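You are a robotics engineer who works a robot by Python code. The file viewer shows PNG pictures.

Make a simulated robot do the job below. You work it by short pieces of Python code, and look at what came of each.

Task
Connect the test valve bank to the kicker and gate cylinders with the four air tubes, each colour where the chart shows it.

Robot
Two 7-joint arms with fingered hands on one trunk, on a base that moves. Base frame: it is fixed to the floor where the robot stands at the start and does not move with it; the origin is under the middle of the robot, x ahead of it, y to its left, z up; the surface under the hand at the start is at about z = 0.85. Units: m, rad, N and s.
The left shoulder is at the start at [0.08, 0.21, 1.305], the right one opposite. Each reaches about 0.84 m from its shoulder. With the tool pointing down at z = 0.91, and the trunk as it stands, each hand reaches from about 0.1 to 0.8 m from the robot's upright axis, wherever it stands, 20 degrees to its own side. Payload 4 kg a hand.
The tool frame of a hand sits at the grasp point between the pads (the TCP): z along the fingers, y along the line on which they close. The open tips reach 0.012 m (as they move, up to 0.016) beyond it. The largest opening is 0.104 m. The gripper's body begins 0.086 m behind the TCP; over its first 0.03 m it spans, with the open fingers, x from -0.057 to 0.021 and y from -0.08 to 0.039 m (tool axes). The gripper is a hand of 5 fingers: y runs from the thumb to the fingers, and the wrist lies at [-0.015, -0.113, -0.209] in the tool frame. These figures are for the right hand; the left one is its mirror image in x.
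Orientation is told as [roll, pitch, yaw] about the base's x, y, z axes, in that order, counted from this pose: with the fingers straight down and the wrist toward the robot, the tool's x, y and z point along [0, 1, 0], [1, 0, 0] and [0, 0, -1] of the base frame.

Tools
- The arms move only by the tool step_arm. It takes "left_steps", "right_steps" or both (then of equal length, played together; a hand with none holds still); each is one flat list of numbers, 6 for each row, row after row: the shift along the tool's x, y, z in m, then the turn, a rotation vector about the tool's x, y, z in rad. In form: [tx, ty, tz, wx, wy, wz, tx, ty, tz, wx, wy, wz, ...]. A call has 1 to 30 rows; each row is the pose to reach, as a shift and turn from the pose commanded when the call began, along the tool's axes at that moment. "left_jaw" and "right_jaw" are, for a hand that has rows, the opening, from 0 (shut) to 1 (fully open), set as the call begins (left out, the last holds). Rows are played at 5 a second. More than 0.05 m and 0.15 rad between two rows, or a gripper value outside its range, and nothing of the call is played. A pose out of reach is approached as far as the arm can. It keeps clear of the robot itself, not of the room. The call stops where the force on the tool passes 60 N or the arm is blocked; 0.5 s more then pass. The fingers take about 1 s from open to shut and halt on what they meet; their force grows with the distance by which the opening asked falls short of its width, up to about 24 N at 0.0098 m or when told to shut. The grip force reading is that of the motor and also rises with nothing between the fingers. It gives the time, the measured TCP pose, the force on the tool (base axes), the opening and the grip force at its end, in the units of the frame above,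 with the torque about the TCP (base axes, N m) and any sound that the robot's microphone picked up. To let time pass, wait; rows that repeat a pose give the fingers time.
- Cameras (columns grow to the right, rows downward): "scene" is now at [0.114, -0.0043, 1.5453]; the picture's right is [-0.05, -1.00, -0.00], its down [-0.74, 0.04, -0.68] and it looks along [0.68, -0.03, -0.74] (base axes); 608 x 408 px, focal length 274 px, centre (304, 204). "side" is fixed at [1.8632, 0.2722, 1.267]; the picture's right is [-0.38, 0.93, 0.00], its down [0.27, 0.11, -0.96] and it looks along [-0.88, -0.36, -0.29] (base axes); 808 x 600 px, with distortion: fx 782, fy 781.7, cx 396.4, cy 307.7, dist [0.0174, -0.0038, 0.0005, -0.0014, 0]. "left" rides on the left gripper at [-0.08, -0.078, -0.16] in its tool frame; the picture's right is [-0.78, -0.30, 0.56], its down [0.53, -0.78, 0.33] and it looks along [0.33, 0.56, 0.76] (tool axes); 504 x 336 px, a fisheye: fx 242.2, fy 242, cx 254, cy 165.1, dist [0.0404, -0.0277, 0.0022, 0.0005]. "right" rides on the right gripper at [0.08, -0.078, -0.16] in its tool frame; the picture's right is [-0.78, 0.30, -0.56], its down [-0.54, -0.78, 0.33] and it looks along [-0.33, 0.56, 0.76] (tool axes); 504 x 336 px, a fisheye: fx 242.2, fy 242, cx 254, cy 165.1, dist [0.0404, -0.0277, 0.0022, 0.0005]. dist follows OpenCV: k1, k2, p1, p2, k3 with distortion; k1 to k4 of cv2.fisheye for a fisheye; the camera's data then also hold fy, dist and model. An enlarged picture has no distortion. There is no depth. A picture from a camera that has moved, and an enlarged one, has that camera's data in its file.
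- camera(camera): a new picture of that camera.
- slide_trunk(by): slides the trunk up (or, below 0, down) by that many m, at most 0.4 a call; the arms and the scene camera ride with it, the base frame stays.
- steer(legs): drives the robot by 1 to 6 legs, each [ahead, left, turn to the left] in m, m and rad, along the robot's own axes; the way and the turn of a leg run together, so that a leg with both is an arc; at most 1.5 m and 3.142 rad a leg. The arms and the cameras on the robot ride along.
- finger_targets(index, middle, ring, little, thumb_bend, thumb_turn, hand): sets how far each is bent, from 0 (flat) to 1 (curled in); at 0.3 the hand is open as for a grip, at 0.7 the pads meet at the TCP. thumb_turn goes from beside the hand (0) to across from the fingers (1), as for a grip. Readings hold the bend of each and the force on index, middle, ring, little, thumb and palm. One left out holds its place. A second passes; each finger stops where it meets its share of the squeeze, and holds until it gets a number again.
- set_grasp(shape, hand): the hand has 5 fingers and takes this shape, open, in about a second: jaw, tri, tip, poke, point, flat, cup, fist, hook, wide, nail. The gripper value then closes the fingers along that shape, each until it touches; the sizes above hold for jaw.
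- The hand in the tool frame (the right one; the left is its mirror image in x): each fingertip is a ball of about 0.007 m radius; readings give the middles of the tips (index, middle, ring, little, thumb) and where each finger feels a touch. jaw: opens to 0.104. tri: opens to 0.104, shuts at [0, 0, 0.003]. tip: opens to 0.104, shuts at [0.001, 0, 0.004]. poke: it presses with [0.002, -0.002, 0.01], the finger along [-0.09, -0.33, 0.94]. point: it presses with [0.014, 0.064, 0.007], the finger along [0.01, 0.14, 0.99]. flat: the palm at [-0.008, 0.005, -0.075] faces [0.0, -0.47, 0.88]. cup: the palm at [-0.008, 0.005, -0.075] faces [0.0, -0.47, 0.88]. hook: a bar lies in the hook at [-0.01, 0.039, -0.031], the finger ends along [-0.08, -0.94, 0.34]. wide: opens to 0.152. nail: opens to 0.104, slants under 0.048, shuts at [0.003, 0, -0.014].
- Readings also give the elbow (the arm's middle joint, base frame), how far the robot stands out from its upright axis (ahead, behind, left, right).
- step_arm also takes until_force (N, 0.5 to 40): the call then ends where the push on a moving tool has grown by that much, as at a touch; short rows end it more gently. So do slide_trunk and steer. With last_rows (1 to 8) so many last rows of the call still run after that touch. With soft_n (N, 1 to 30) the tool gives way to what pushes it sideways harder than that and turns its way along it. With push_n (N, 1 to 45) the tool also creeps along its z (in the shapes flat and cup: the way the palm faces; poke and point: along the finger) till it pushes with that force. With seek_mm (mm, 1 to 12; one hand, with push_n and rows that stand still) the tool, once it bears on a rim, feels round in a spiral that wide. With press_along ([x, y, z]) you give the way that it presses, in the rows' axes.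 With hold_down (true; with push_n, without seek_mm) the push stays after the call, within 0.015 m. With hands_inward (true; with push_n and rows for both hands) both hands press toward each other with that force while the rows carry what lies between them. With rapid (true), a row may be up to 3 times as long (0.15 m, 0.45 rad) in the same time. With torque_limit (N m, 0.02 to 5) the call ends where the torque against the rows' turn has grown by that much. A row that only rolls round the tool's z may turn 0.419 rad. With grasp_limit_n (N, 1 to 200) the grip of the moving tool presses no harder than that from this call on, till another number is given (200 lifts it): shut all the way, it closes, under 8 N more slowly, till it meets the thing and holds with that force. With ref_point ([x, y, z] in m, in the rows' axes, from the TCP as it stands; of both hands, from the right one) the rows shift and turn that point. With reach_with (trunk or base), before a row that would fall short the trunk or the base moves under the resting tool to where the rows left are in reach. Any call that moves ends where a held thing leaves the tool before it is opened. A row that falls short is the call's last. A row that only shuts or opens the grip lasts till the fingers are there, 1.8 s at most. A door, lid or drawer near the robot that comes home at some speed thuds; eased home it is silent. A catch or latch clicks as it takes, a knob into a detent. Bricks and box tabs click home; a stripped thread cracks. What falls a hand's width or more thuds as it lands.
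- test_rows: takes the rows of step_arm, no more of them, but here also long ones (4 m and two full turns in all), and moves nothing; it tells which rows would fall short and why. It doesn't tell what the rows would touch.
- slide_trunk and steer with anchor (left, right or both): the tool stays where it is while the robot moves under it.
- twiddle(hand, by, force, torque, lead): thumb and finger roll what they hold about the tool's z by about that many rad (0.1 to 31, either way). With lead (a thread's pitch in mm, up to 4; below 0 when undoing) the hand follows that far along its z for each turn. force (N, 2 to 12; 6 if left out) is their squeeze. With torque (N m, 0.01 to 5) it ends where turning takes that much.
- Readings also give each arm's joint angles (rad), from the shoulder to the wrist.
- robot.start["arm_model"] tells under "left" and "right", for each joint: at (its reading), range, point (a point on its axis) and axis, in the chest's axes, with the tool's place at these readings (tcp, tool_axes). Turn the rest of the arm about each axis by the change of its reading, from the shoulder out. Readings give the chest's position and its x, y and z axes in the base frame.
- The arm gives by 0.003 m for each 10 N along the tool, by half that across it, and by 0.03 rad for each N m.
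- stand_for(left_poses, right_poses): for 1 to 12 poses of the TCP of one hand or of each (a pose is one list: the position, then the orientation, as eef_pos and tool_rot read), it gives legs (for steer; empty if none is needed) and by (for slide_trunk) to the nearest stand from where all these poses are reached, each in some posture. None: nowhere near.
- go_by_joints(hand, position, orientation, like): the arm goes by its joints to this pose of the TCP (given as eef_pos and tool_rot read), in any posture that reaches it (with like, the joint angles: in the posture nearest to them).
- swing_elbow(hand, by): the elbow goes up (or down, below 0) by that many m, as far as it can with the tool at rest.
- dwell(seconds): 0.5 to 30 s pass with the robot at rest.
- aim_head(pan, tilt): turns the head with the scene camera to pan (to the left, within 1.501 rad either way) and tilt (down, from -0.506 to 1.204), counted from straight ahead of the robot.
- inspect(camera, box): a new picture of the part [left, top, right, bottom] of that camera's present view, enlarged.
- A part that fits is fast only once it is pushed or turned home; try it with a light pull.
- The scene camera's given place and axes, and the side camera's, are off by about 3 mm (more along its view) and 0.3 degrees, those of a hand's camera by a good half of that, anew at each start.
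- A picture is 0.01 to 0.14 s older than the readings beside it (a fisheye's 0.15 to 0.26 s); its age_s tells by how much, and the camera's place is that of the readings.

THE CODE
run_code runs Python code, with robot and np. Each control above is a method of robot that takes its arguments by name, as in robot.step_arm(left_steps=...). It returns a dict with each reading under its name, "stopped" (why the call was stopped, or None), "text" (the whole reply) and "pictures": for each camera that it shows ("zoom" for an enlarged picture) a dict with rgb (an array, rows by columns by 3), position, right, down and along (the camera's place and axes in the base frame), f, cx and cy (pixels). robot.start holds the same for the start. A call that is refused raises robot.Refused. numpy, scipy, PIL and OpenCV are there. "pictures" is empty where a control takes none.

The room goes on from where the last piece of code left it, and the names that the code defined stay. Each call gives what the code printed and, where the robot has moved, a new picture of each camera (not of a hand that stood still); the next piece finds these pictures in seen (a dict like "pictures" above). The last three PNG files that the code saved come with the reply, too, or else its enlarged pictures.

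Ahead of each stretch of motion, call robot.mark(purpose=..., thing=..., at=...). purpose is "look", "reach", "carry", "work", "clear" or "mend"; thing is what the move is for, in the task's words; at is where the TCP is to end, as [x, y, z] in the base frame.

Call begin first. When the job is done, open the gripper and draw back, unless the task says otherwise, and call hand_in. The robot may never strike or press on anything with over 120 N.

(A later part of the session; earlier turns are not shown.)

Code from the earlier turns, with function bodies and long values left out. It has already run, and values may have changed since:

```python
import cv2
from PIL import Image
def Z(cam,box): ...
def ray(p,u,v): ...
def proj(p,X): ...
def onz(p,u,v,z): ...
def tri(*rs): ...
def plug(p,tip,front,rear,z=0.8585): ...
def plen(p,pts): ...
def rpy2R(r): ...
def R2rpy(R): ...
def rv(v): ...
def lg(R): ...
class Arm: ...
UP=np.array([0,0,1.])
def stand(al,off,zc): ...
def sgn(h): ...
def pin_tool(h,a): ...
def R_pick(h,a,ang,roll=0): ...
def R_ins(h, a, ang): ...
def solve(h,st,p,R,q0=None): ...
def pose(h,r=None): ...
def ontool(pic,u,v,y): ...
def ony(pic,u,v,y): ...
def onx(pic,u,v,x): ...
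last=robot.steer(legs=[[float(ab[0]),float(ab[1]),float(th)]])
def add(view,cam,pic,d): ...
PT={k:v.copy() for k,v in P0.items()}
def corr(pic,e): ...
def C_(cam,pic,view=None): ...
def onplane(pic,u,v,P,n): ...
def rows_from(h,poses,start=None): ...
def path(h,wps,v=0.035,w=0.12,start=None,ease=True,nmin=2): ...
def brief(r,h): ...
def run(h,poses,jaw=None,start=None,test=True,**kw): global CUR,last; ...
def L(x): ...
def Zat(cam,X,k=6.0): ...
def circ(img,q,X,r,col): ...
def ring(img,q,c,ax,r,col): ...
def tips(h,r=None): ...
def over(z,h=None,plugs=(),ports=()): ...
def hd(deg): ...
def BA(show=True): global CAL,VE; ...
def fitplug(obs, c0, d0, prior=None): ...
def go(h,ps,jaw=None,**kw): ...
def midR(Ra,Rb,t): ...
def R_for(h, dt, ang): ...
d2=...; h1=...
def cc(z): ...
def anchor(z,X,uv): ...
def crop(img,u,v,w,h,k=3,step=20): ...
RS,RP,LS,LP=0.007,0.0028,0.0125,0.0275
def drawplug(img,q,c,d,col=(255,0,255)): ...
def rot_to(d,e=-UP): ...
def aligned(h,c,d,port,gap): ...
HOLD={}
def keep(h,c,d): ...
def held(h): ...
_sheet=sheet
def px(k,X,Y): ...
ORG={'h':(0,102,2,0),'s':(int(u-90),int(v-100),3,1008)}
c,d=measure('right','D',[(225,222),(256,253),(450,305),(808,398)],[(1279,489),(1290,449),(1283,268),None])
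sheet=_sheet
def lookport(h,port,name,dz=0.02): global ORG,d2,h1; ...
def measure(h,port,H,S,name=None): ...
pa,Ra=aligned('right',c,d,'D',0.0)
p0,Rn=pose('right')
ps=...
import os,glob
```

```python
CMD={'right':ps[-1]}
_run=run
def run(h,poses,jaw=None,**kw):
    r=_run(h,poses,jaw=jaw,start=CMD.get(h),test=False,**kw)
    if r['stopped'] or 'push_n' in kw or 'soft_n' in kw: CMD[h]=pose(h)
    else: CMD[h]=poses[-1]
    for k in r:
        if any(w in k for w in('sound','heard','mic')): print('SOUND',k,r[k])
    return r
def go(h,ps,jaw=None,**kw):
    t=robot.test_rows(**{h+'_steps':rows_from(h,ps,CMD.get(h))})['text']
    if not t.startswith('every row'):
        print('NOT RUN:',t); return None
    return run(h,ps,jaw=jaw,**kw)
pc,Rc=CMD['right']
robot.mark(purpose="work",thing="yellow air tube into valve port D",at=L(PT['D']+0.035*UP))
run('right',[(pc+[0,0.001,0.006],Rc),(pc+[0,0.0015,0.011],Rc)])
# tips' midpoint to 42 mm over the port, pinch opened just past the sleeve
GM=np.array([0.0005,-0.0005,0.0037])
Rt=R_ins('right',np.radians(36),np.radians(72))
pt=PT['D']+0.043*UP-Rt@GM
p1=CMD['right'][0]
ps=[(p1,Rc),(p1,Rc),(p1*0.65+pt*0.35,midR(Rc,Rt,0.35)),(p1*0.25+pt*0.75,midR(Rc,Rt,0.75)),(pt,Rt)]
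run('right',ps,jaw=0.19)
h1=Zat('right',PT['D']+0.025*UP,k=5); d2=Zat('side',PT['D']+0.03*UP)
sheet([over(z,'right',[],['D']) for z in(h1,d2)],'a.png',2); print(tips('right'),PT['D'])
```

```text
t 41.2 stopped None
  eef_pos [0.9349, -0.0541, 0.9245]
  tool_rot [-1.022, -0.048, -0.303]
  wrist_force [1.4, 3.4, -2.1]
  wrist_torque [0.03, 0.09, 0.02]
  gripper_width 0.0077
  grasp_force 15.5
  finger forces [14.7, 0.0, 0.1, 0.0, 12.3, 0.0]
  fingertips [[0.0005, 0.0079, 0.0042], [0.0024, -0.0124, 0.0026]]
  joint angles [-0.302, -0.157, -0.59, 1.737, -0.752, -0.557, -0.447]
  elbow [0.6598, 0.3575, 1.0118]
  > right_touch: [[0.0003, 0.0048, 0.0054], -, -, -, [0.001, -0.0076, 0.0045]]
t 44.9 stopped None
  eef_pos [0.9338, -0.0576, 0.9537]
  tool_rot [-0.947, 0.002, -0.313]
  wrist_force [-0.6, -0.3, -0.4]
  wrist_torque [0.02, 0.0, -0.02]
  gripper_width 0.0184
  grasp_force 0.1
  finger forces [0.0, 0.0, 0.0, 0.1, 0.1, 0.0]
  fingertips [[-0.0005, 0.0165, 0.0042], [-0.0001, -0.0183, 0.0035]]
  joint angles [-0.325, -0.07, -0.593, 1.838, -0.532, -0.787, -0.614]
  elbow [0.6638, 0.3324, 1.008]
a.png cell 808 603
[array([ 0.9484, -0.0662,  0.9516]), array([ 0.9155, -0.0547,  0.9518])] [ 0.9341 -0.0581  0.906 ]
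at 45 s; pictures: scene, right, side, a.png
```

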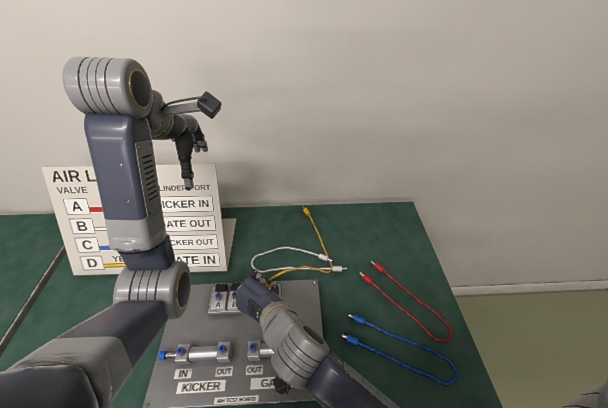

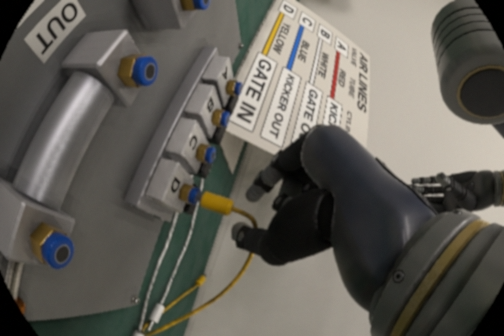

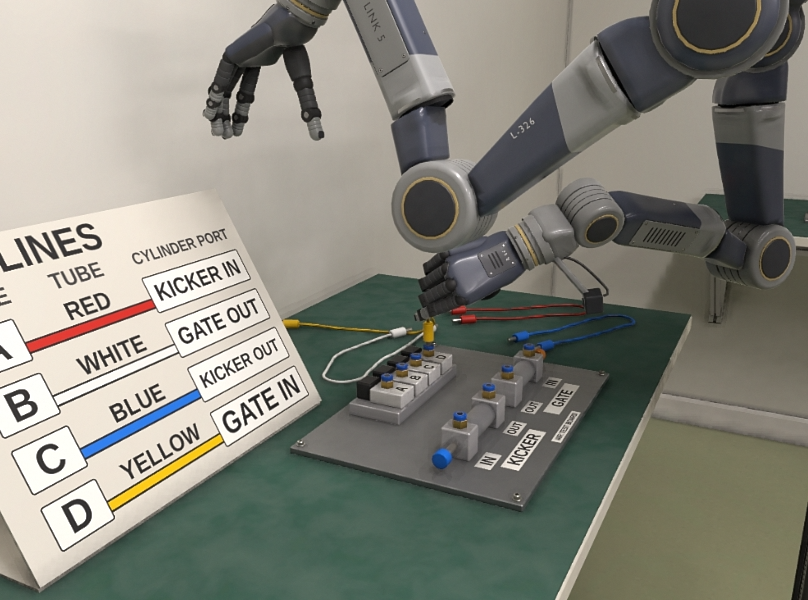

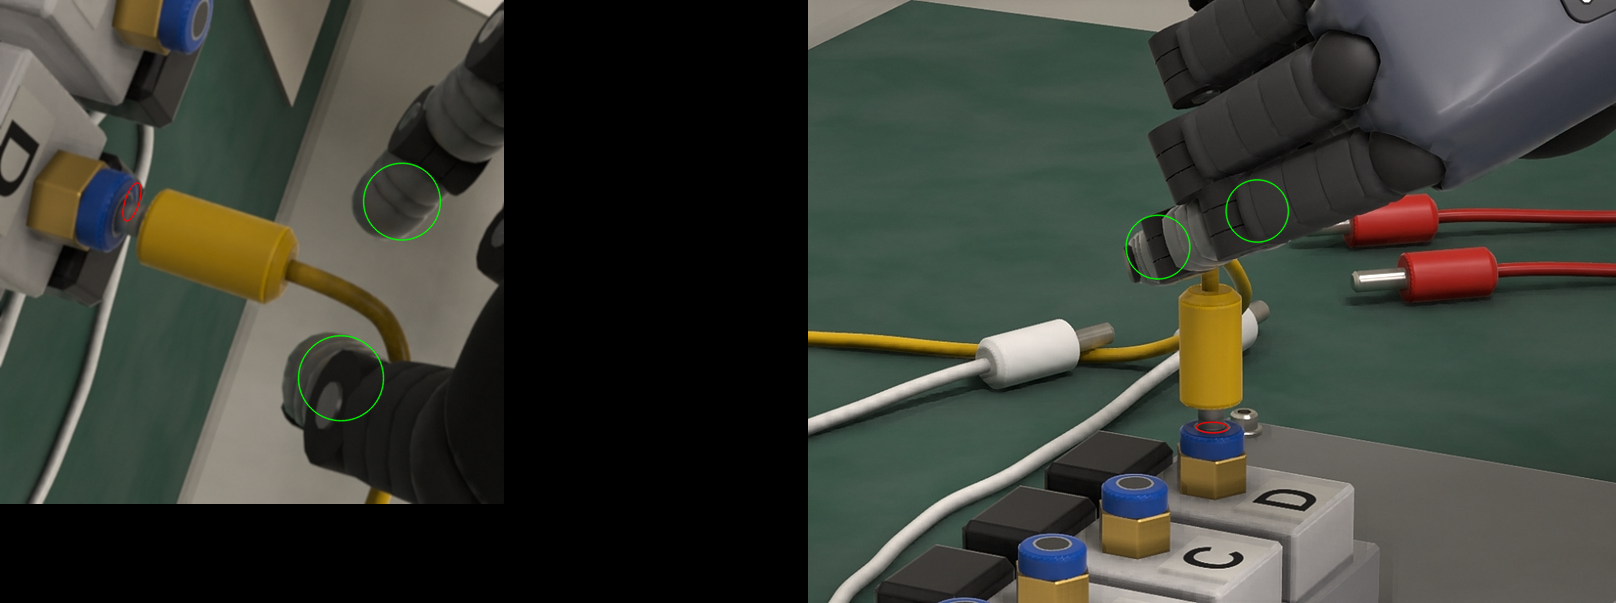

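```python
pc,Rc=CMD['right']
pc=pc+np.array([0.0003,0.0008,0])
ps=[(pc-g*UP+np.array([0,0.04,0])*max(0,g-0.01),Rc) for g in [0.001,0.002,0.004]+list(np.arange(0.006,0.040,0.002))]
run('right',ps,jaw=0.03,until_force=18)
h1=Zat('right',PT['D']+0.02*UP,k=5); d2=Zat('side',PT['D']+0.03*UP)
sheet([over(z,'right',[],['D']) for z in(h1,d2)],'a.png',2); print(tips('right'),PT['D'])
```

```text
t 49.6 stopped stopped in row 20 (right hand): the force on the tool changed by as much as was asked; the commanded pose now lies on the row's line, as far along as the tool got
  eef_pos [0.9377, -0.0541, 0.9304]
  tool_rot [-0.963, -0.01, -0.311]
  wrist_force [0.1, 1.9, 6.4]
  wrist_torque [-0.04, 0.1, -0.03]
  gripper_width 0.0013
  grasp_force 0.9
  finger forces [3.0, 0.0, 0.0, 0.0, 7.8, 0.0]
  fingertips [[0.0018, 0.0088, 0.0046], [-0.0077, -0.0131, 0.0033]]
  joint angles [-0.323, -0.103, -0.595, 1.765, -0.623, -0.686, -0.529]
  elbow [0.6594, 0.3382, 1.0094]
  > right_touch: [[-0.0008, 0.0039, 0.0056], -, -, -, [-0.0052, -0.0088, 0.0047]]
SOUND heard snap
a.png cell 808 603
[array([ 0.9453, -0.0594,  0.9264]), array([ 0.923 , -0.0568,  0.9347])] [ 0.9341 -0.0581  0.906 ]
at 50 s; pictures: scene, right, side, a.png
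```

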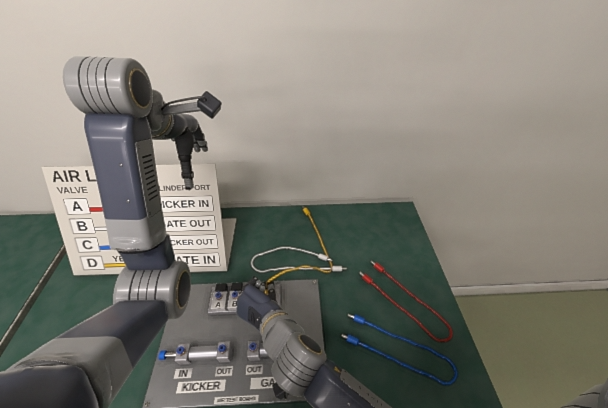

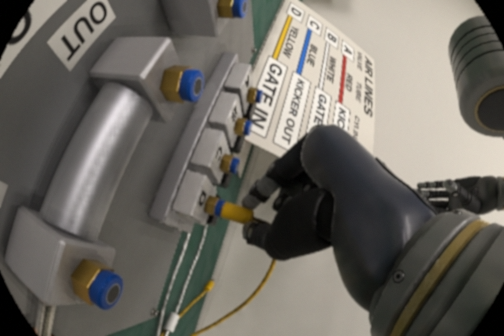

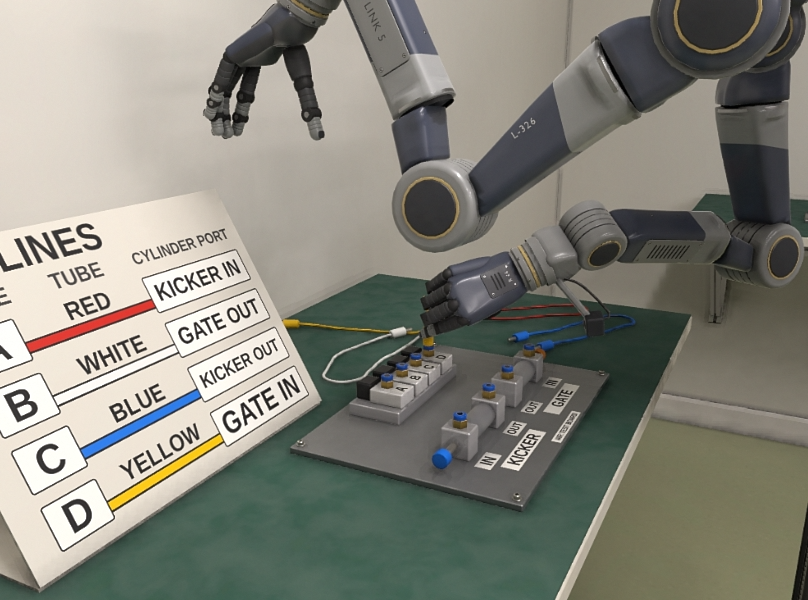

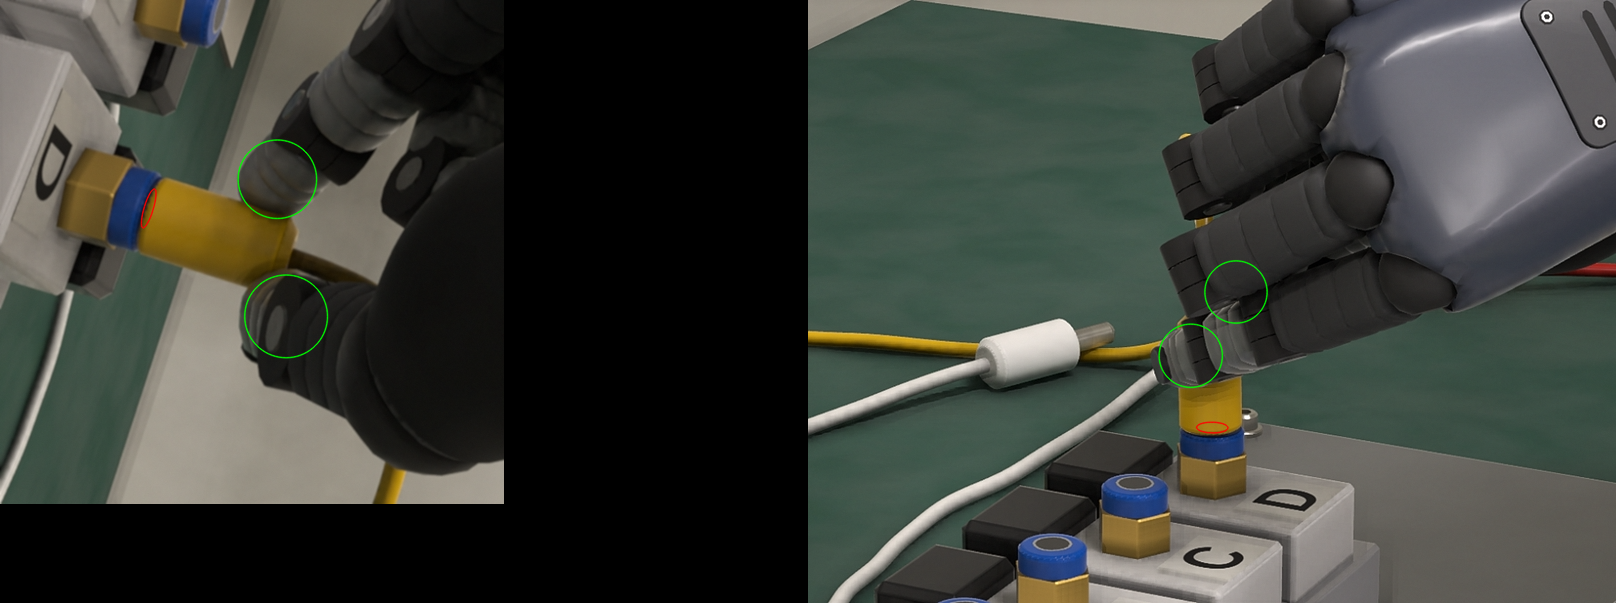

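```python
def still(h,n=1,jaw=None,**kw):
    global last
    args={h+'_steps':[0.0]*(6*n)}
    if jaw is not None: args[h+'_jaw']=float(jaw)
    last=robot.step_arm(**args,**kw); brief(last,h)
    if last.get('heard'): print('HEARD',last['heard'])
    return last
still('right',1,jaw=0.17); CMD['right']=pose('right')
T=tips('right'); m=(T[0]+T[1])/2; print('mid-port',m-PT['D'])
pc,Rc=CMD['right']
sh=PT['D']+0.016*UP-m; sh=np.clip(sh,-0.004,0.004)
run('right',[(pc+sh,Rc)]*4,jaw=0,grasp_limit_n=12)
pc,Rc=CMD['right']
run('right',[(pc+g*UP,Rc) for g in(0.001,0.002,0.003,0.004,0.005,0.006)])
h1=Zat('right',PT['D']+0.015*UP,k=6)
```

```text
t 51.5 stopped None
  eef_pos [0.9375, -0.0546, 0.9304]
  tool_rot [-0.963, -0.009, -0.311]
  wrist_force [0.6, -0.2, 0.2]
  wrist_torque [0.03, 0.01, 0.02]
  gripper_width 0.0177
  grasp_force 0.1
  finger forces [0.1, 0.0, 0.1, 0.0, 0.0, 0.1]
  fingertips [[-0.0011, 0.0165, 0.0049], [0.0, -0.0175, 0.0027]]
  joint angles [-0.323, -0.105, -0.593, 1.766, -0.623, -0.688, -0.531]
  elbow [0.6629, 0.343, 1.0074]
mid-port [0.0019 0.0004 0.0227]
t 52.7 stopped None
  eef_pos [0.9354, -0.0556, 0.923]
  tool_rot [-0.963, -0.01, -0.311]
  wrist_force [1.3, 1.1, 1.2]
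  wrist_torque [-0.02, -0.02, -0.01]
  gripper_width 0.0074
  grasp_force 11.6
  finger forces [11.9, 0.0, 0.0, 0.0, 10.9, 0.1]
  fingertips [[0.0015, 0.0103, 0.0031], [0.0005, -0.0134, 0.0031]]
  joint angles [-0.318, -0.117, -0.583, 1.751, -0.628, -0.654, -0.529]
  elbow [0.6619, 0.3436, 1.0108]
  > right_touch: [[0.0005, 0.0065, 0.0055], -, -, -, [-0.0011, -0.0068, 0.0027]]
t 54.4 stopped None
  eef_pos [0.9352, -0.0568, 0.9254]
  tool_rot [-0.958, -0.008, -0.311]
  wrist_force [0.5, 0.4, -8.9]
  wrist_torque [0.06, 0.0, -0.04]
  gripper_width 0.0073
  grasp_force 11.4
  finger forces [11.0, 0.0, 0.0, 0.0, 11.3, 0.1]
  fingertips [[0.0015, 0.0103, 0.0031], [0.0021, -0.0133, 0.0032]]
  joint angles [-0.319, -0.108, -0.585, 1.761, -0.609, -0.675, -0.545]
  elbow [0.6627, 0.3432, 1.0109]
  > right_touch: [[0.0005, 0.0056, 0.0052], -, -, -, [0.0005, -0.0082, 0.0035]]
at 54 s; pictures: scene, right, side, 138_zoom.png
```

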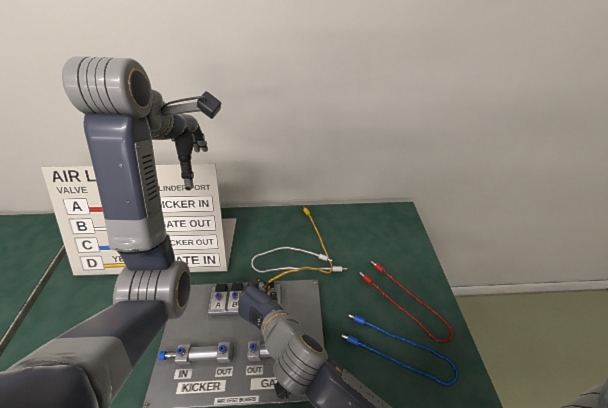

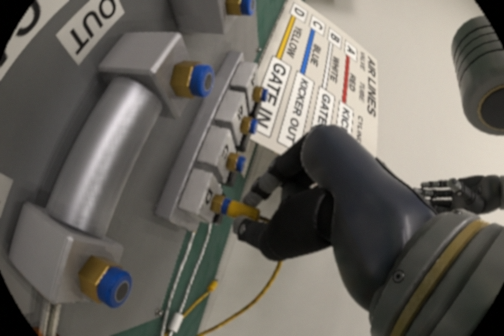

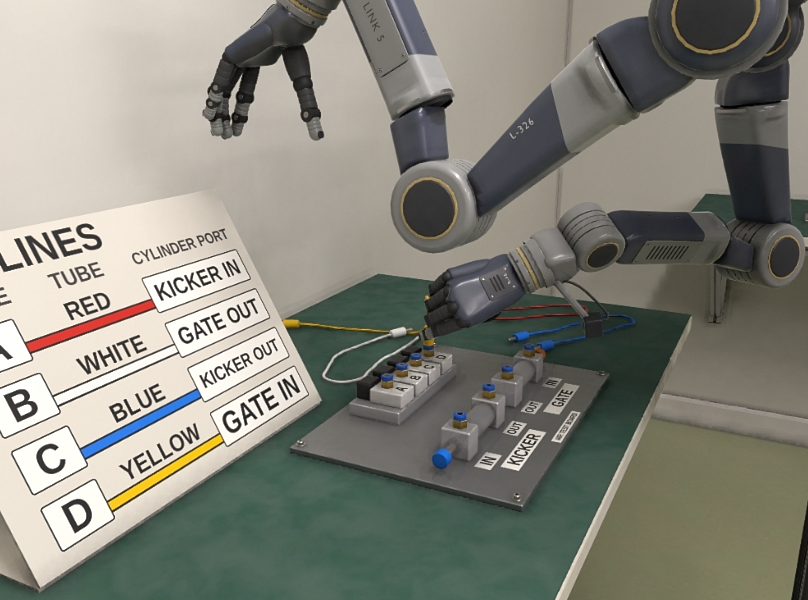

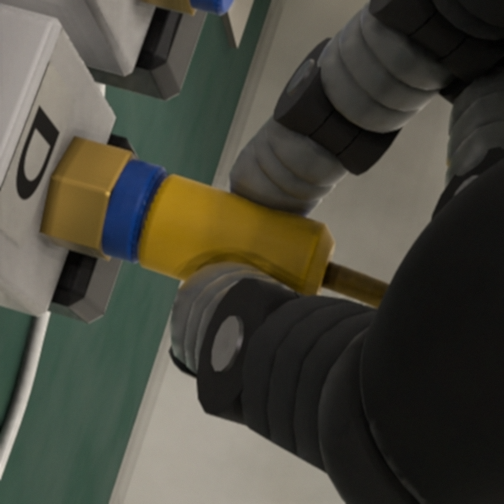

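```python
s2=Zat('scene',np.array([0.79,-0.30,0.857])); d2=Zat('side',np.array([0.80,-0.30,0.87])); l2=Zat('left',np.array([0.80,-0.335,0.857]))
sheet([s2,l2,d2],'a.png',3)
for z in(s2,l2,d2): print(proj(cc(z),[0.80,-0.335,0.857]))
```

```text
a.png cell 808 603
[276.7499 155.5272]
[205.7106 280.3182]
[291.1046 329.5522]
at 54 s; pictures: none, as the robot has not moved
```

```python
def sheet(ims,name='a.png',maxw=1900):
    ims=[i['rgb'] if isinstance(i,dict) else i for i in ims]
    x=y=rowh=0; pos=[]
    for i in ims:
        if x+i.shape[1]>maxw: x=0;y+=rowh;rowh=0
        pos.append((x,y)); x+=i.shape[1]; rowh=max(rowh,i.shape[0])
    S=np.zeros((y+rowh,max(p[0]+i.shape[1] for p,i in zip(pos,ims)),3),np.uint8)
    for (x,y),i in zip(pos,ims): S[y:y+i.shape[0],x:x+i.shape[1]]=i
    Image.fromarray(S).save(name); return pos
SH=[]
def show(items,name='a.png'):
    # items: (zoom, image or None, centre u, v, w, h, scale)
    global SH
    ims=[];meta=[]
    for z,img,u,v,w,h,k in items:
        img=z['rgb'] if img is None else img
        u0=int(np.clip(u-w/2,0,max(0,img.shape[1]-w))); v0=int(np.clip(v-h/2,0,max(0,img.shape[0]-h)))
        ims.append(cv2.resize(img[v0:v0+h,u0:u0+w],None,fx=k,fy=k,interpolation=cv2.INTER_CUBIC)); meta.append((z,u0,v0,k))
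    pos=sheet(ims,name); SH=[(z,u0,v0,k,p,i.shape) for (z,u0,v0,k),p,i in zip(meta,pos,ims)]
def pk(X,Y):
    for z,u0,v0,k,(x,y),sh in SH:
        if x<=X<x+sh[1] and y<=Y<y+sh[0]: return z,np.array([(X-x+0.5)/k-0.5+u0,(Y-y+0.5)/k-0.5+v0])
def around(z,X,size=0.08,out=600,img=None):
    q=cc(z); u,v=proj(q,X); w=int(size*q['f']/((np.array(X)-q['position'])@q['along'])); w=min(w,min(z['rgb'].shape[:2]))
    return (z,img,u,v,w,w,out/w)
def fit(pts,c0,d0,flat=False,ports=()):
    # pts: (s, X, Y) in sheet pixels; ports: (name, X, Y)
    for k,X,Y in ports:
        z,uv=pk(X,Y); anchor(z,PT[k],uv)
    obs=[]
    for s,X,Y in pts:
        z,uv=pk(X,Y); obs.append((z,s,uv))
    return fitplug(obs,c0,d0,(lambda c,d:[(c[2]-0.8572)/0.0002,d[2]/0.01]) if flat else None)
X=np.array([0.80,-0.335,0.857])
show([around(z,X) for z in(s2,l2,d2)])
```

```text
at 54 s; pictures: a.png
```

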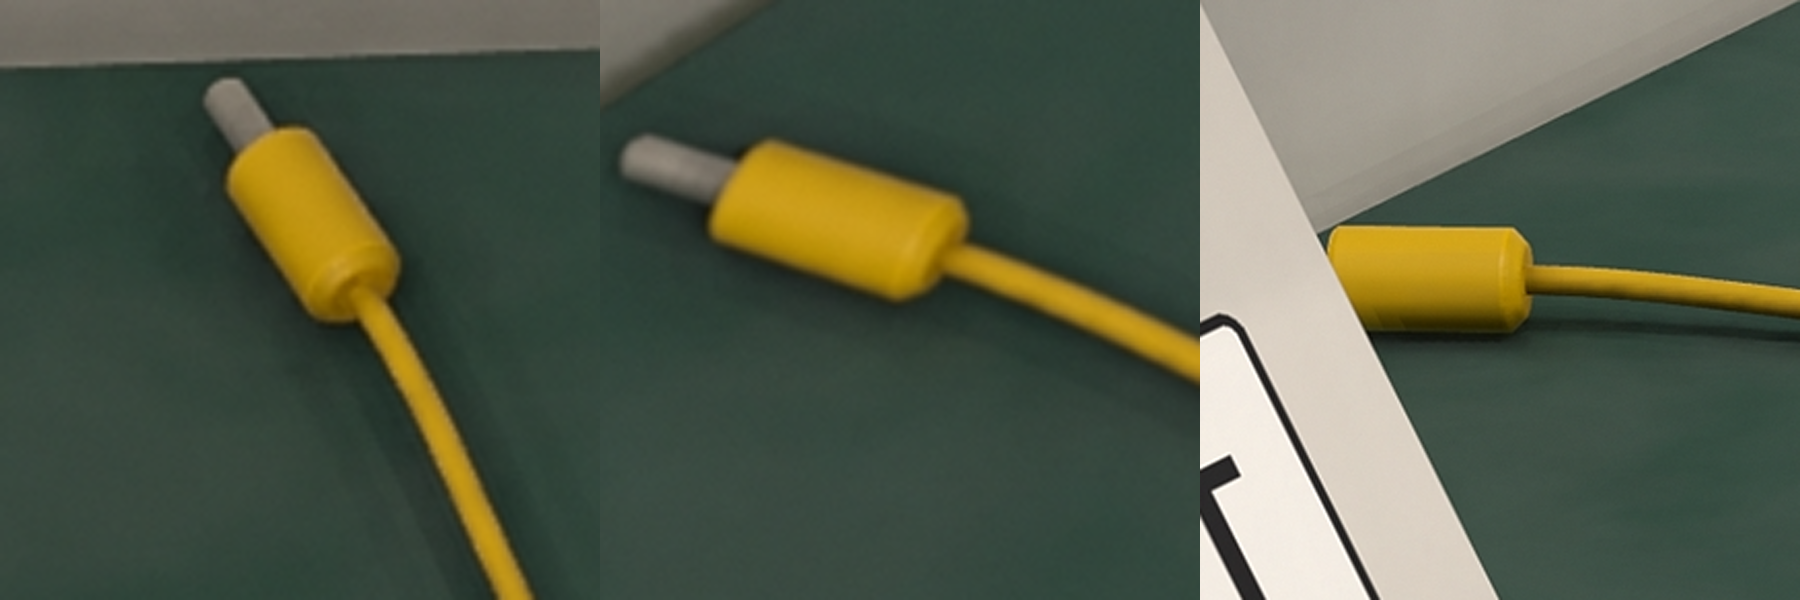

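```python
cy,dy=fit([(LP,224,93),(0,312,224),(LP,633,156),(0,836,220),(-LS,1526,279),(0,1428,279)],X,hd(-65),flat=True)
def mystand():
    return np.array(last['chest position']),np.array(last['chest axes']).T
def chk(h,p,R):
    q,e,m,P=solve(h,mystand(),p,R,last[h+'_joint angles']); c,Rc=mystand()
    print(' q',q.round(2),'err',round(e,4),'margin',round(m,2),'elbow',(Rc@P[3]+c).round(2),'wrist',(Rc@P[5]+c).round(2))
def head(d): return np.degrees(np.arctan2(d[1],d[0]))
Rp=R_pick('right',np.radians(39),np.radians(head(dy))); pp=cy-0.002*dy+0.003*UP-Rp@GM
chk('right',pp,Rp)
for an in(55,70,85): 
    Ri=R_ins('right',np.radians(33),np.radians(an)); chk('right',PT['GI']+0.02*UP,Ri)
```

```text
c [ 0.7969 -0.3488  0.8574] d [ 0.3379 -0.9412 -0.0056] heading -70.2 pitch -0.3 res mm [-0.6 -0.6  0.1 -0.2  0.7  0.4  1.5  0.7 -1.6  0.2 -1.   0.1]
 q [-0.41  0.81 -0.07  0.47 -0.87 -0.86  2.3 ] err 0.0 margin 0.43 elbow [0.75 0.1  1.08] wrist [ 0.85 -0.17  1.02]
 q [-0.41 -0.43 -0.77  1.87 -1.33 -1.    0.08] err 0.0 margin 0.69 elbow [0.63 0.42 1.04] wrist [0.89 0.27 1.05]
 q [-0.48 -0.59 -0.53  1.99 -1.17 -0.58 -0.18] err 0.0 margin 0.56 elbow [0.61 0.46 1.06] wrist [0.83 0.26 1.05]
 q [-0.56 -0.66 -0.28  2.05 -0.39 -0.3  -0.96] err 0.0 margin 0.49 elbow [0.59 0.47 1.08] wrist [0.78 0.24 1.05]
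at 54 s; pictures: none, as the robot has not moved
```

```python
def spheres(h,p,R):
    s=sgn(h)
    S={'cam':([0.085,-0.085,-0.172],0.03),'litpip':([-0.049,0.022,-0.045],0.009),'ringpip':([-0.034,0.028,-0.035],0.009),'side':([-0.04,0,-0.09],0.02),'thumb':([0.005,-0.04,-0.065],0.02),'wr':([-0.015,-0.06,-0.14],0.042),'wrist':([-0.015,-0.113,-0.209],0.05)}
    return {k:(p+R@(np.array(v)*[s,1,1]),r) for k,(v,r) in S.items()}
def lowest(h,ps):
    out={}
    for p,R in ps:
        for k,(X,r) in spheres(h,p,R).items():
            if k not in out or X[2]-r<out[k][2]: out[k]=np.r_[X[:2],X[2]-r]
    print('lowest',{k:list(map(float,v.round(3))) for k,v in out.items()})
pc,Rc=CMD['right']
robot.mark(purpose="clear",thing="yellow air tube",at=L(pc+hd(72)*0.035+0.025*UP))
back=hd(72)
wps=[(pc+back*0.028+0.012*UP,Rc),(pc+back*0.04+0.06*UP,midR(Rc,Rp,0.1))]
p1=[(pc-0.004*UP,Rc),(pc-0.003*UP,Rc)]+path('right',wps,start=(pc-0.003*UP,Rc),v=0.02,ease=False)
p2=path('right',[(np.array([0.885,-0.10,1.03]),midR(Rc,Rp,0.45)),(np.array([0.81,-0.29,0.97]),midR(Rc,Rp,0.92)),(pp+0.028*UP,Rp)],start=p1[-1],w=0.135)
print(len(p1),len(p2)); lowest('right',p1+p2)
print(robot.test_rows(right_steps=rows_from('right',(p1+p2)[:30],CMD['right']))['text'])
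```

```text
7 22
lowest {'cam': [0.912, 0.152, 0.926], 'litpip': [0.752, -0.289, 0.886], 'ringpip': [0.752, -0.308, 0.888], 'side': [0.765, -0.262, 0.916], 'thumb': [0.82, -0.296, 0.925], 'wr': [0.818, -0.23, 0.948], 'wrist': [0.853, -0.172, 0.994]}
every row is in reach
right fingertips at the last pose, as now bent (base frame): [[0.786, -0.351, 0.883], [0.781, -0.303, 0.927], [0.777, -0.286, 0.922], [0.774, -0.274, 0.917], [0.807, -0.343, 0.885]]
at 54 s; pictures: scene, side
```

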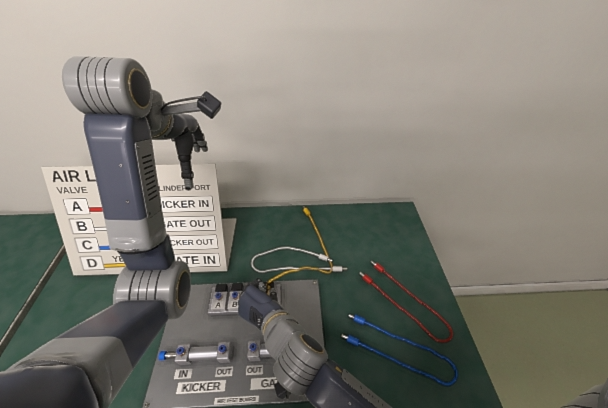

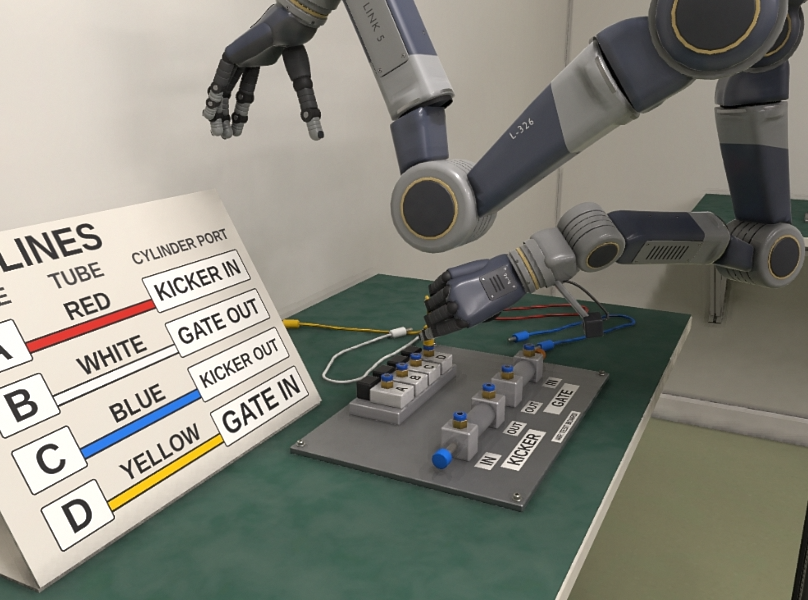

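```python
run('right',p1,jaw=0.25)
robot.mark(purpose="reach",thing="yellow air tube, second end",at=L(pp))
run('right',p2)
def lookpick(h,c,d,cams=('side','scene')):
    global h1,ZS
    ZS=[Zat(k,c+0.015*UP) for k in cams]; h1=Zat(h,c+0.01*UP,k=5)
    show([around(z,c+0.012*UP,0.075,img=over(z,h,[(c,d)])) for z in [h1]+ZS]); print(tips(h))
lookpick('right',cy,dy)
```

```text
t 56.2 stopped None
  eef_pos [0.948, -0.0164, 0.9879]
  tool_rot [-0.872, -0.196, -0.503]
  wrist_force [0.1, -0.4, -0.7]
  wrist_torque [0.02, 0.01, -0.01]
  gripper_width 0.0269
  grasp_force 0.1
  finger forces [0.1, 0.0, 0.0, 0.0, 0.0, 0.0]
  fingertips [[0.0, 0.0193, 0.0037], [0.0002, -0.0211, 0.0029]]
  joint angles [-0.368, -0.096, -0.752, 1.923, -0.857, -0.944, -0.122]
  elbow [0.6596, 0.3343, 1.0083]
t 61.7 stopped None
  eef_pos [0.7937, -0.3444, 0.8854]
  tool_rot [0.677, 0.002, -2.798]
  wrist_force [0.9, 0.7, -0.4]
  wrist_torque [-0.04, 0.03, 0.0]
  gripper_width 0.0269
  grasp_force 0.2
  finger forces [0.0, 0.0, 0.1, 0.1, 0.0, 0.0]
  fingertips [[0.0, 0.0193, 0.0037], [0.0002, -0.0211, 0.0029]]
  joint angles [-0.342, 0.787, -0.267, 0.609, -0.688, -0.967, 2.243]
  elbow [0.7283, 0.103, 1.0788]
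[array([ 0.7763, -0.3531,  0.8825]), array([ 0.8142, -0.3391,  0.8833])]
at 62 s; pictures: scene, right, side, a.png
```

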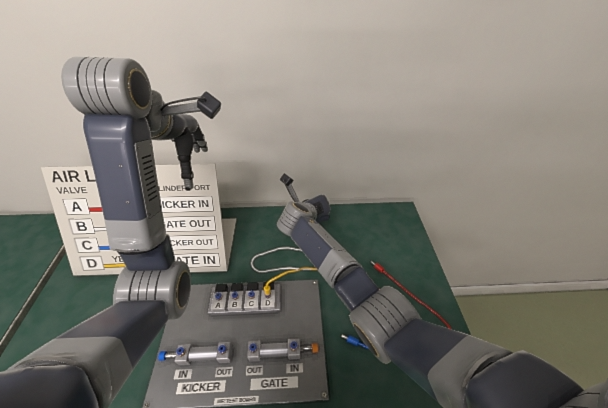

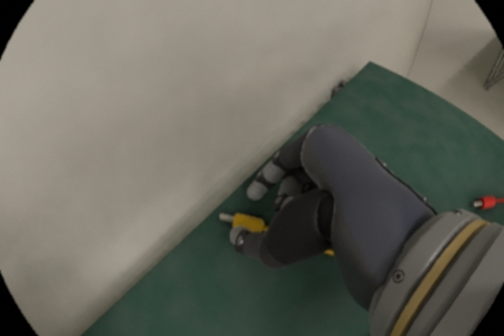

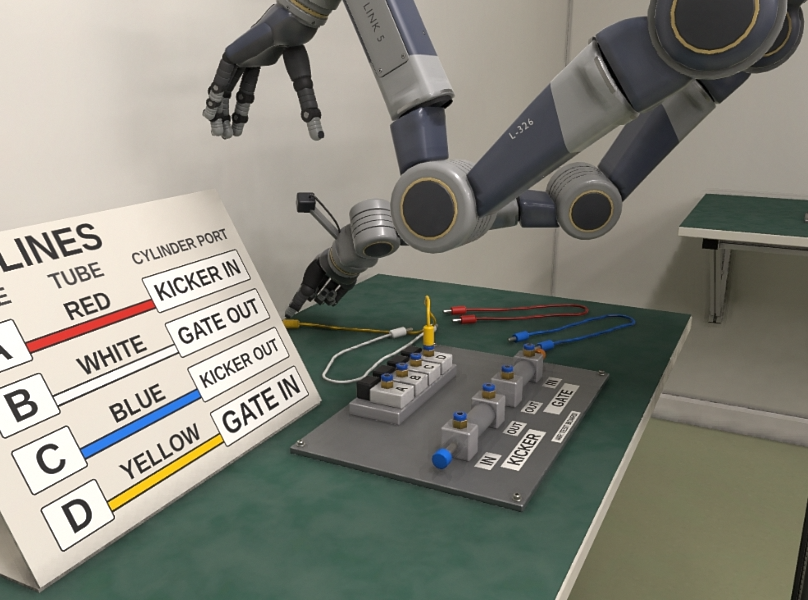

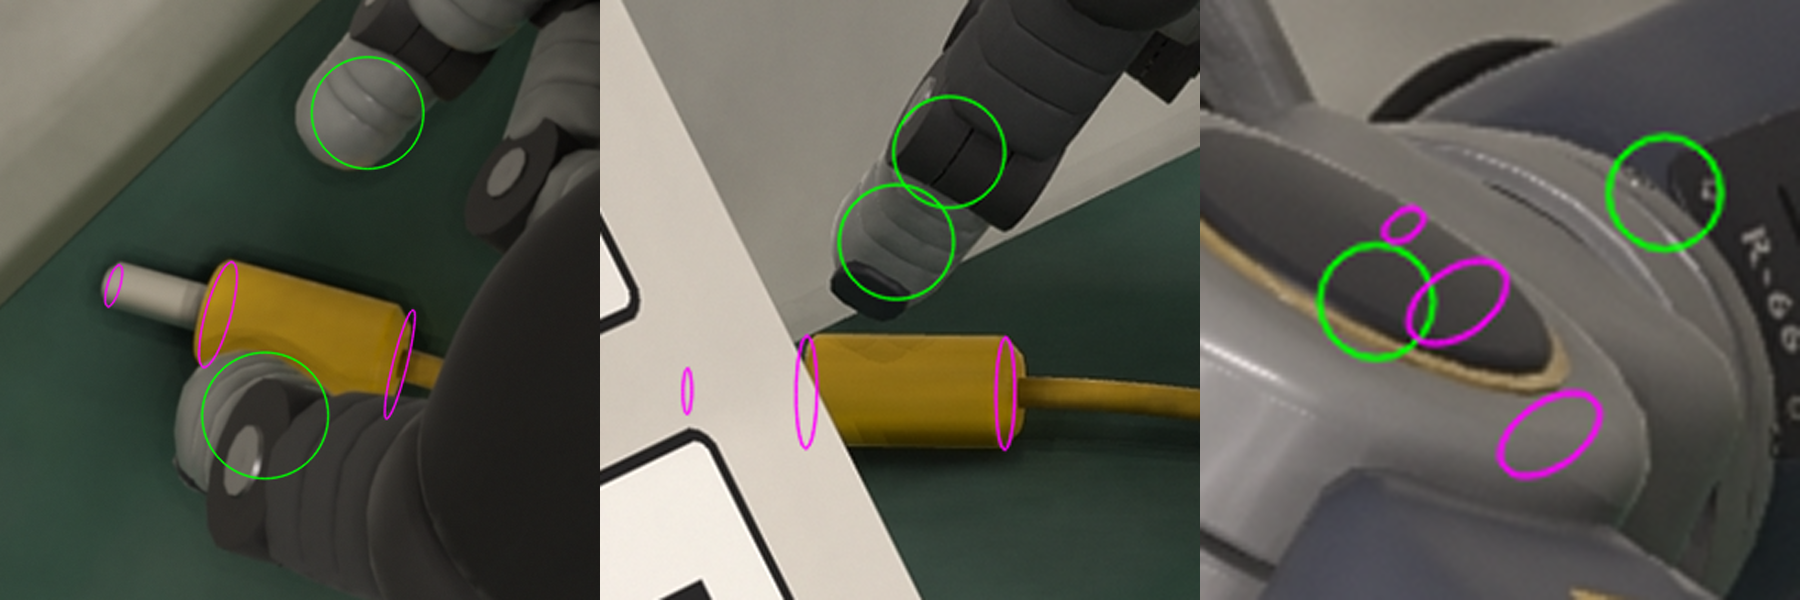

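```python
def descend(h,shift,z_tip=0.8595,uf=3):
    p0,Rn=pose(h); CMD[h]=(p0,Rn); T=tips(h); dz=(T[0][2]+T[1][2])/2-z_tip
    gs=list(np.arange(0.005,dz-0.004,0.005))+[dz-0.003,dz-0.0015,dz,dz+0.001,dz+0.002,dz+0.003,dz+0.004,dz+0.005]
    return run(h,[(p0+np.array(shift)*min(1,g/0.008)-g*UP,Rn) for g in gs],until_force=uf)
def pinch(h,lim=6,n=6,push=2.5):
    Rn=pose(h)[1]
    r=still(h,n,jaw=0,grasp_limit_n=lim,push_n=push,press_along=L(Rn.T@(-UP))); CMD[h]=pose(h); print(tips(h)); return r
descend('right',[0.0007,0.0002,0]); print(tips('right'))
pinch('right')
lookpick('right',cy,dy,cams=('side',))
```

```text
t 64.2 stopped stopped in row 10 (right hand): the force on the tool changed by as much as was asked; the commanded pose now lies on the row's line, as far along as the tool got
  eef_pos [0.7953, -0.3456, 0.8625]
  tool_rot [0.677, 0.003, -2.798]
  wrist_force [-0.5, -0.3, 1.8]
  wrist_torque [0.04, -0.01, -0.02]
  gripper_width 0.0269
  grasp_force 0.1
  finger forces [0.0, 0.0, 0.0, 0.0, 1.2, 0.0]
  fingertips [[0.0, 0.0193, 0.0037], [0.0002, -0.0211, 0.0029]]
  joint angles [-0.356, 0.81, -0.281, 0.489, -0.723, -0.902, 2.332]
  elbow [0.7314, 0.0991, 1.0831]
  > right_touch: [-, -, -, -, [-0.0065, -0.0226, 0.0122]]
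[array([ 0.7779, -0.3543,  0.8596]), array([ 0.8158, -0.3403,  0.8604])]
t 67.0 stopped None
  eef_pos [0.7941, -0.3446, 0.8622]
  tool_rot [0.677, 0.002, -2.798]
  wrist_force [0.7, -1.4, 3.0]
  wrist_torque [-0.02, -0.02, -0.01]
  gripper_width 0.009
  grasp_force 6.4
  finger forces [6.7, 0.0, 0.1, 0.1, 6.9, 0.1]
  fingertips [[0.0005, 0.0106, 0.0046], [0.0018, -0.0123, 0.0032]]
  joint angles [-0.356, 0.81, -0.281, 0.487, -0.724, -0.901, 2.334]
  elbow [0.7314, 0.0991, 1.0831]
  > right_touch: [[-0.0004, 0.0073, 0.0048], -, -, -, [0.0, -0.0085, 0.0047]]
[array([ 0.7852, -0.3512,  0.8589]), array([ 0.8068, -0.3437,  0.8609])]
[array([ 0.7852, -0.3512,  0.8589]), array([ 0.8068, -0.3437,  0.8609])]
at 67 s; pictures: scene, right, side, a.png
```

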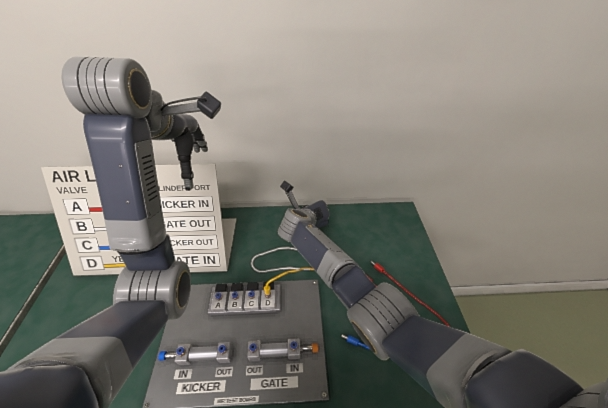

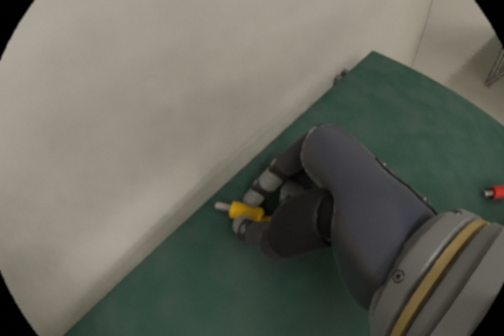

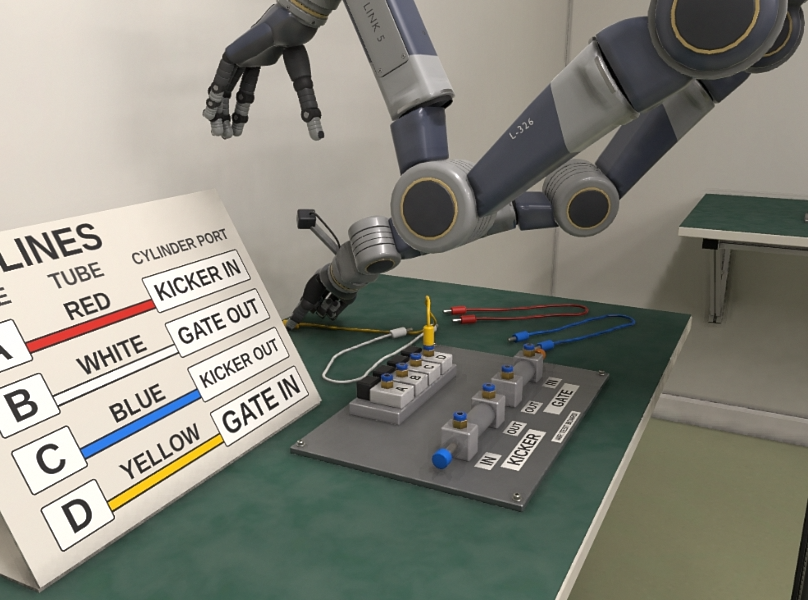

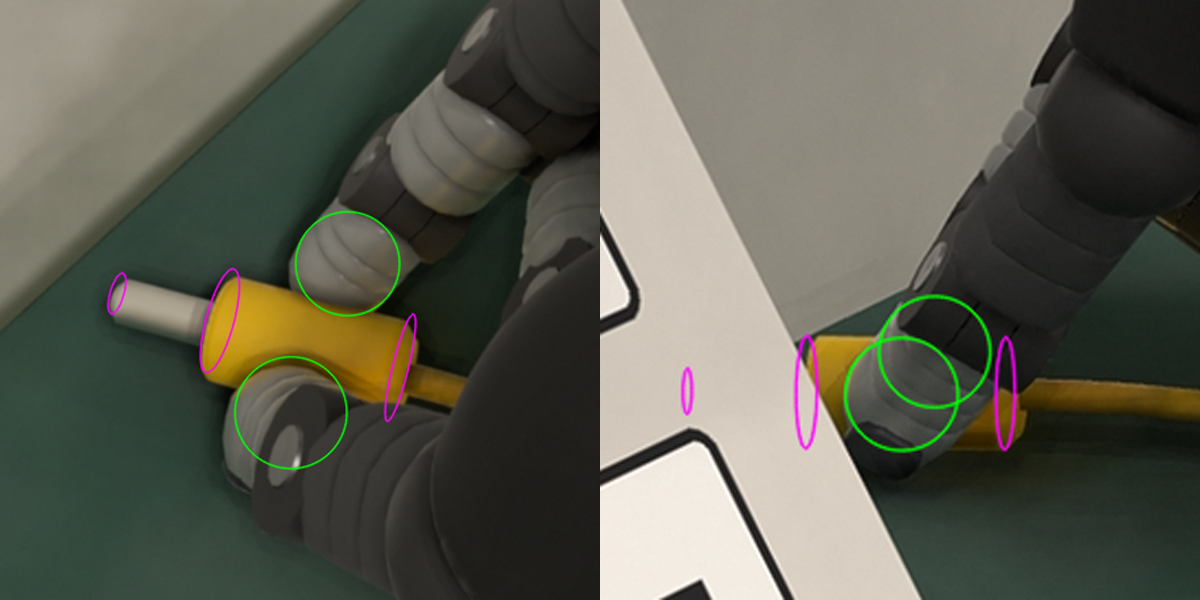

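```python
keep('right',cy+np.array([0.0007,0.0008,0]),hd(-68.5))
def hoverpose(h,port,ang,gap):
    ct,dt=HOLD[h]; Ri=R_for(h,dt,ang); return PT[port]+(LP+gap)*UP-Ri@ct,Ri
def lookport(h,port,cams=('side',),dz=0.018,size=0.062,ov=False):
    global h1,ZS
    X=PT[port]+dz*UP
    ZS=[Zat(k,X+0.01*UP) for k in cams]; h1=Zat(h,X,k=6)
    show([around(z,X,size,img=over(z,None,[held(h)],[port]) if ov else None) for z in [h1]+ZS])
p0,Rn=pose('right'); CMD['right']=(p0,Rn)
hov,Ri=hoverpose('right','GI',68,0.010)
ps=[(p0+0.004*UP,Rn)]+path('right',[(p0+0.03*UP+[-0.003,0.01,0],Rn),(np.array([0.775,-0.21,0.98]),midR(Rn,Ri,0.3)),(np.array([0.82,-0.02,0.99]),midR(Rn,Ri,0.72)),(hov+[-0.005,-0.005,0.015],midR(Rn,Ri,0.96)),(hov,Ri)],start=(p0+0.004*UP,Rn),v=0.03,w=0.138)
print(len(ps)); lowest('right',ps[6:])
robot.mark(purpose="carry",thing="yellow air tube, second end",at=L(hov))
if go('right',ps,jaw=0,grasp_limit_n=3.5): lookport('right','GI')
```

```text
in tool (array([ 0.0004, -0.0022,  0.0065]), array([ 0.779 , -0.0316,  0.6262])) 38.8
23
lowest {'cam': [0.877, 0.276, 0.957], 'litpip': [0.722, -0.207, 0.989], 'ringpip': [0.914, 0.066, 0.988], 'side': [0.739, -0.173, 1.012], 'thumb': [0.869, 0.136, 0.963], 'wr': [0.866, 0.187, 1.003], 'wrist': [0.836, 0.257, 1.037]}
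t 72.1 stopped None
  eef_pos [0.8869, 0.0712, 0.9444]
  tool_rot [-0.894, -0.032, -0.382]
  wrist_force [-0.8, 0.0, -0.7]
  wrist_torque [0.0, -0.02, -0.01]
  gripper_width 0.0078
  grasp_force 2.9
  finger forces [2.8, 0.0, 0.0, 0.0, 2.8, 0.0]
  fingertips [[0.0009, 0.0119, 0.0041], [0.0015, -0.013, 0.0031]]
  joint angles [-0.548, -0.541, -0.538, 2.08, -0.988, -0.735, -0.244]
  elbow [0.6017, 0.4434, 1.0578]
  > right_touch: [[-0.0002, 0.006, 0.005], -, -, -, [0.0004, -0.0066, 0.0041]]
at 72 s; pictures: scene, right, side, a.png
```

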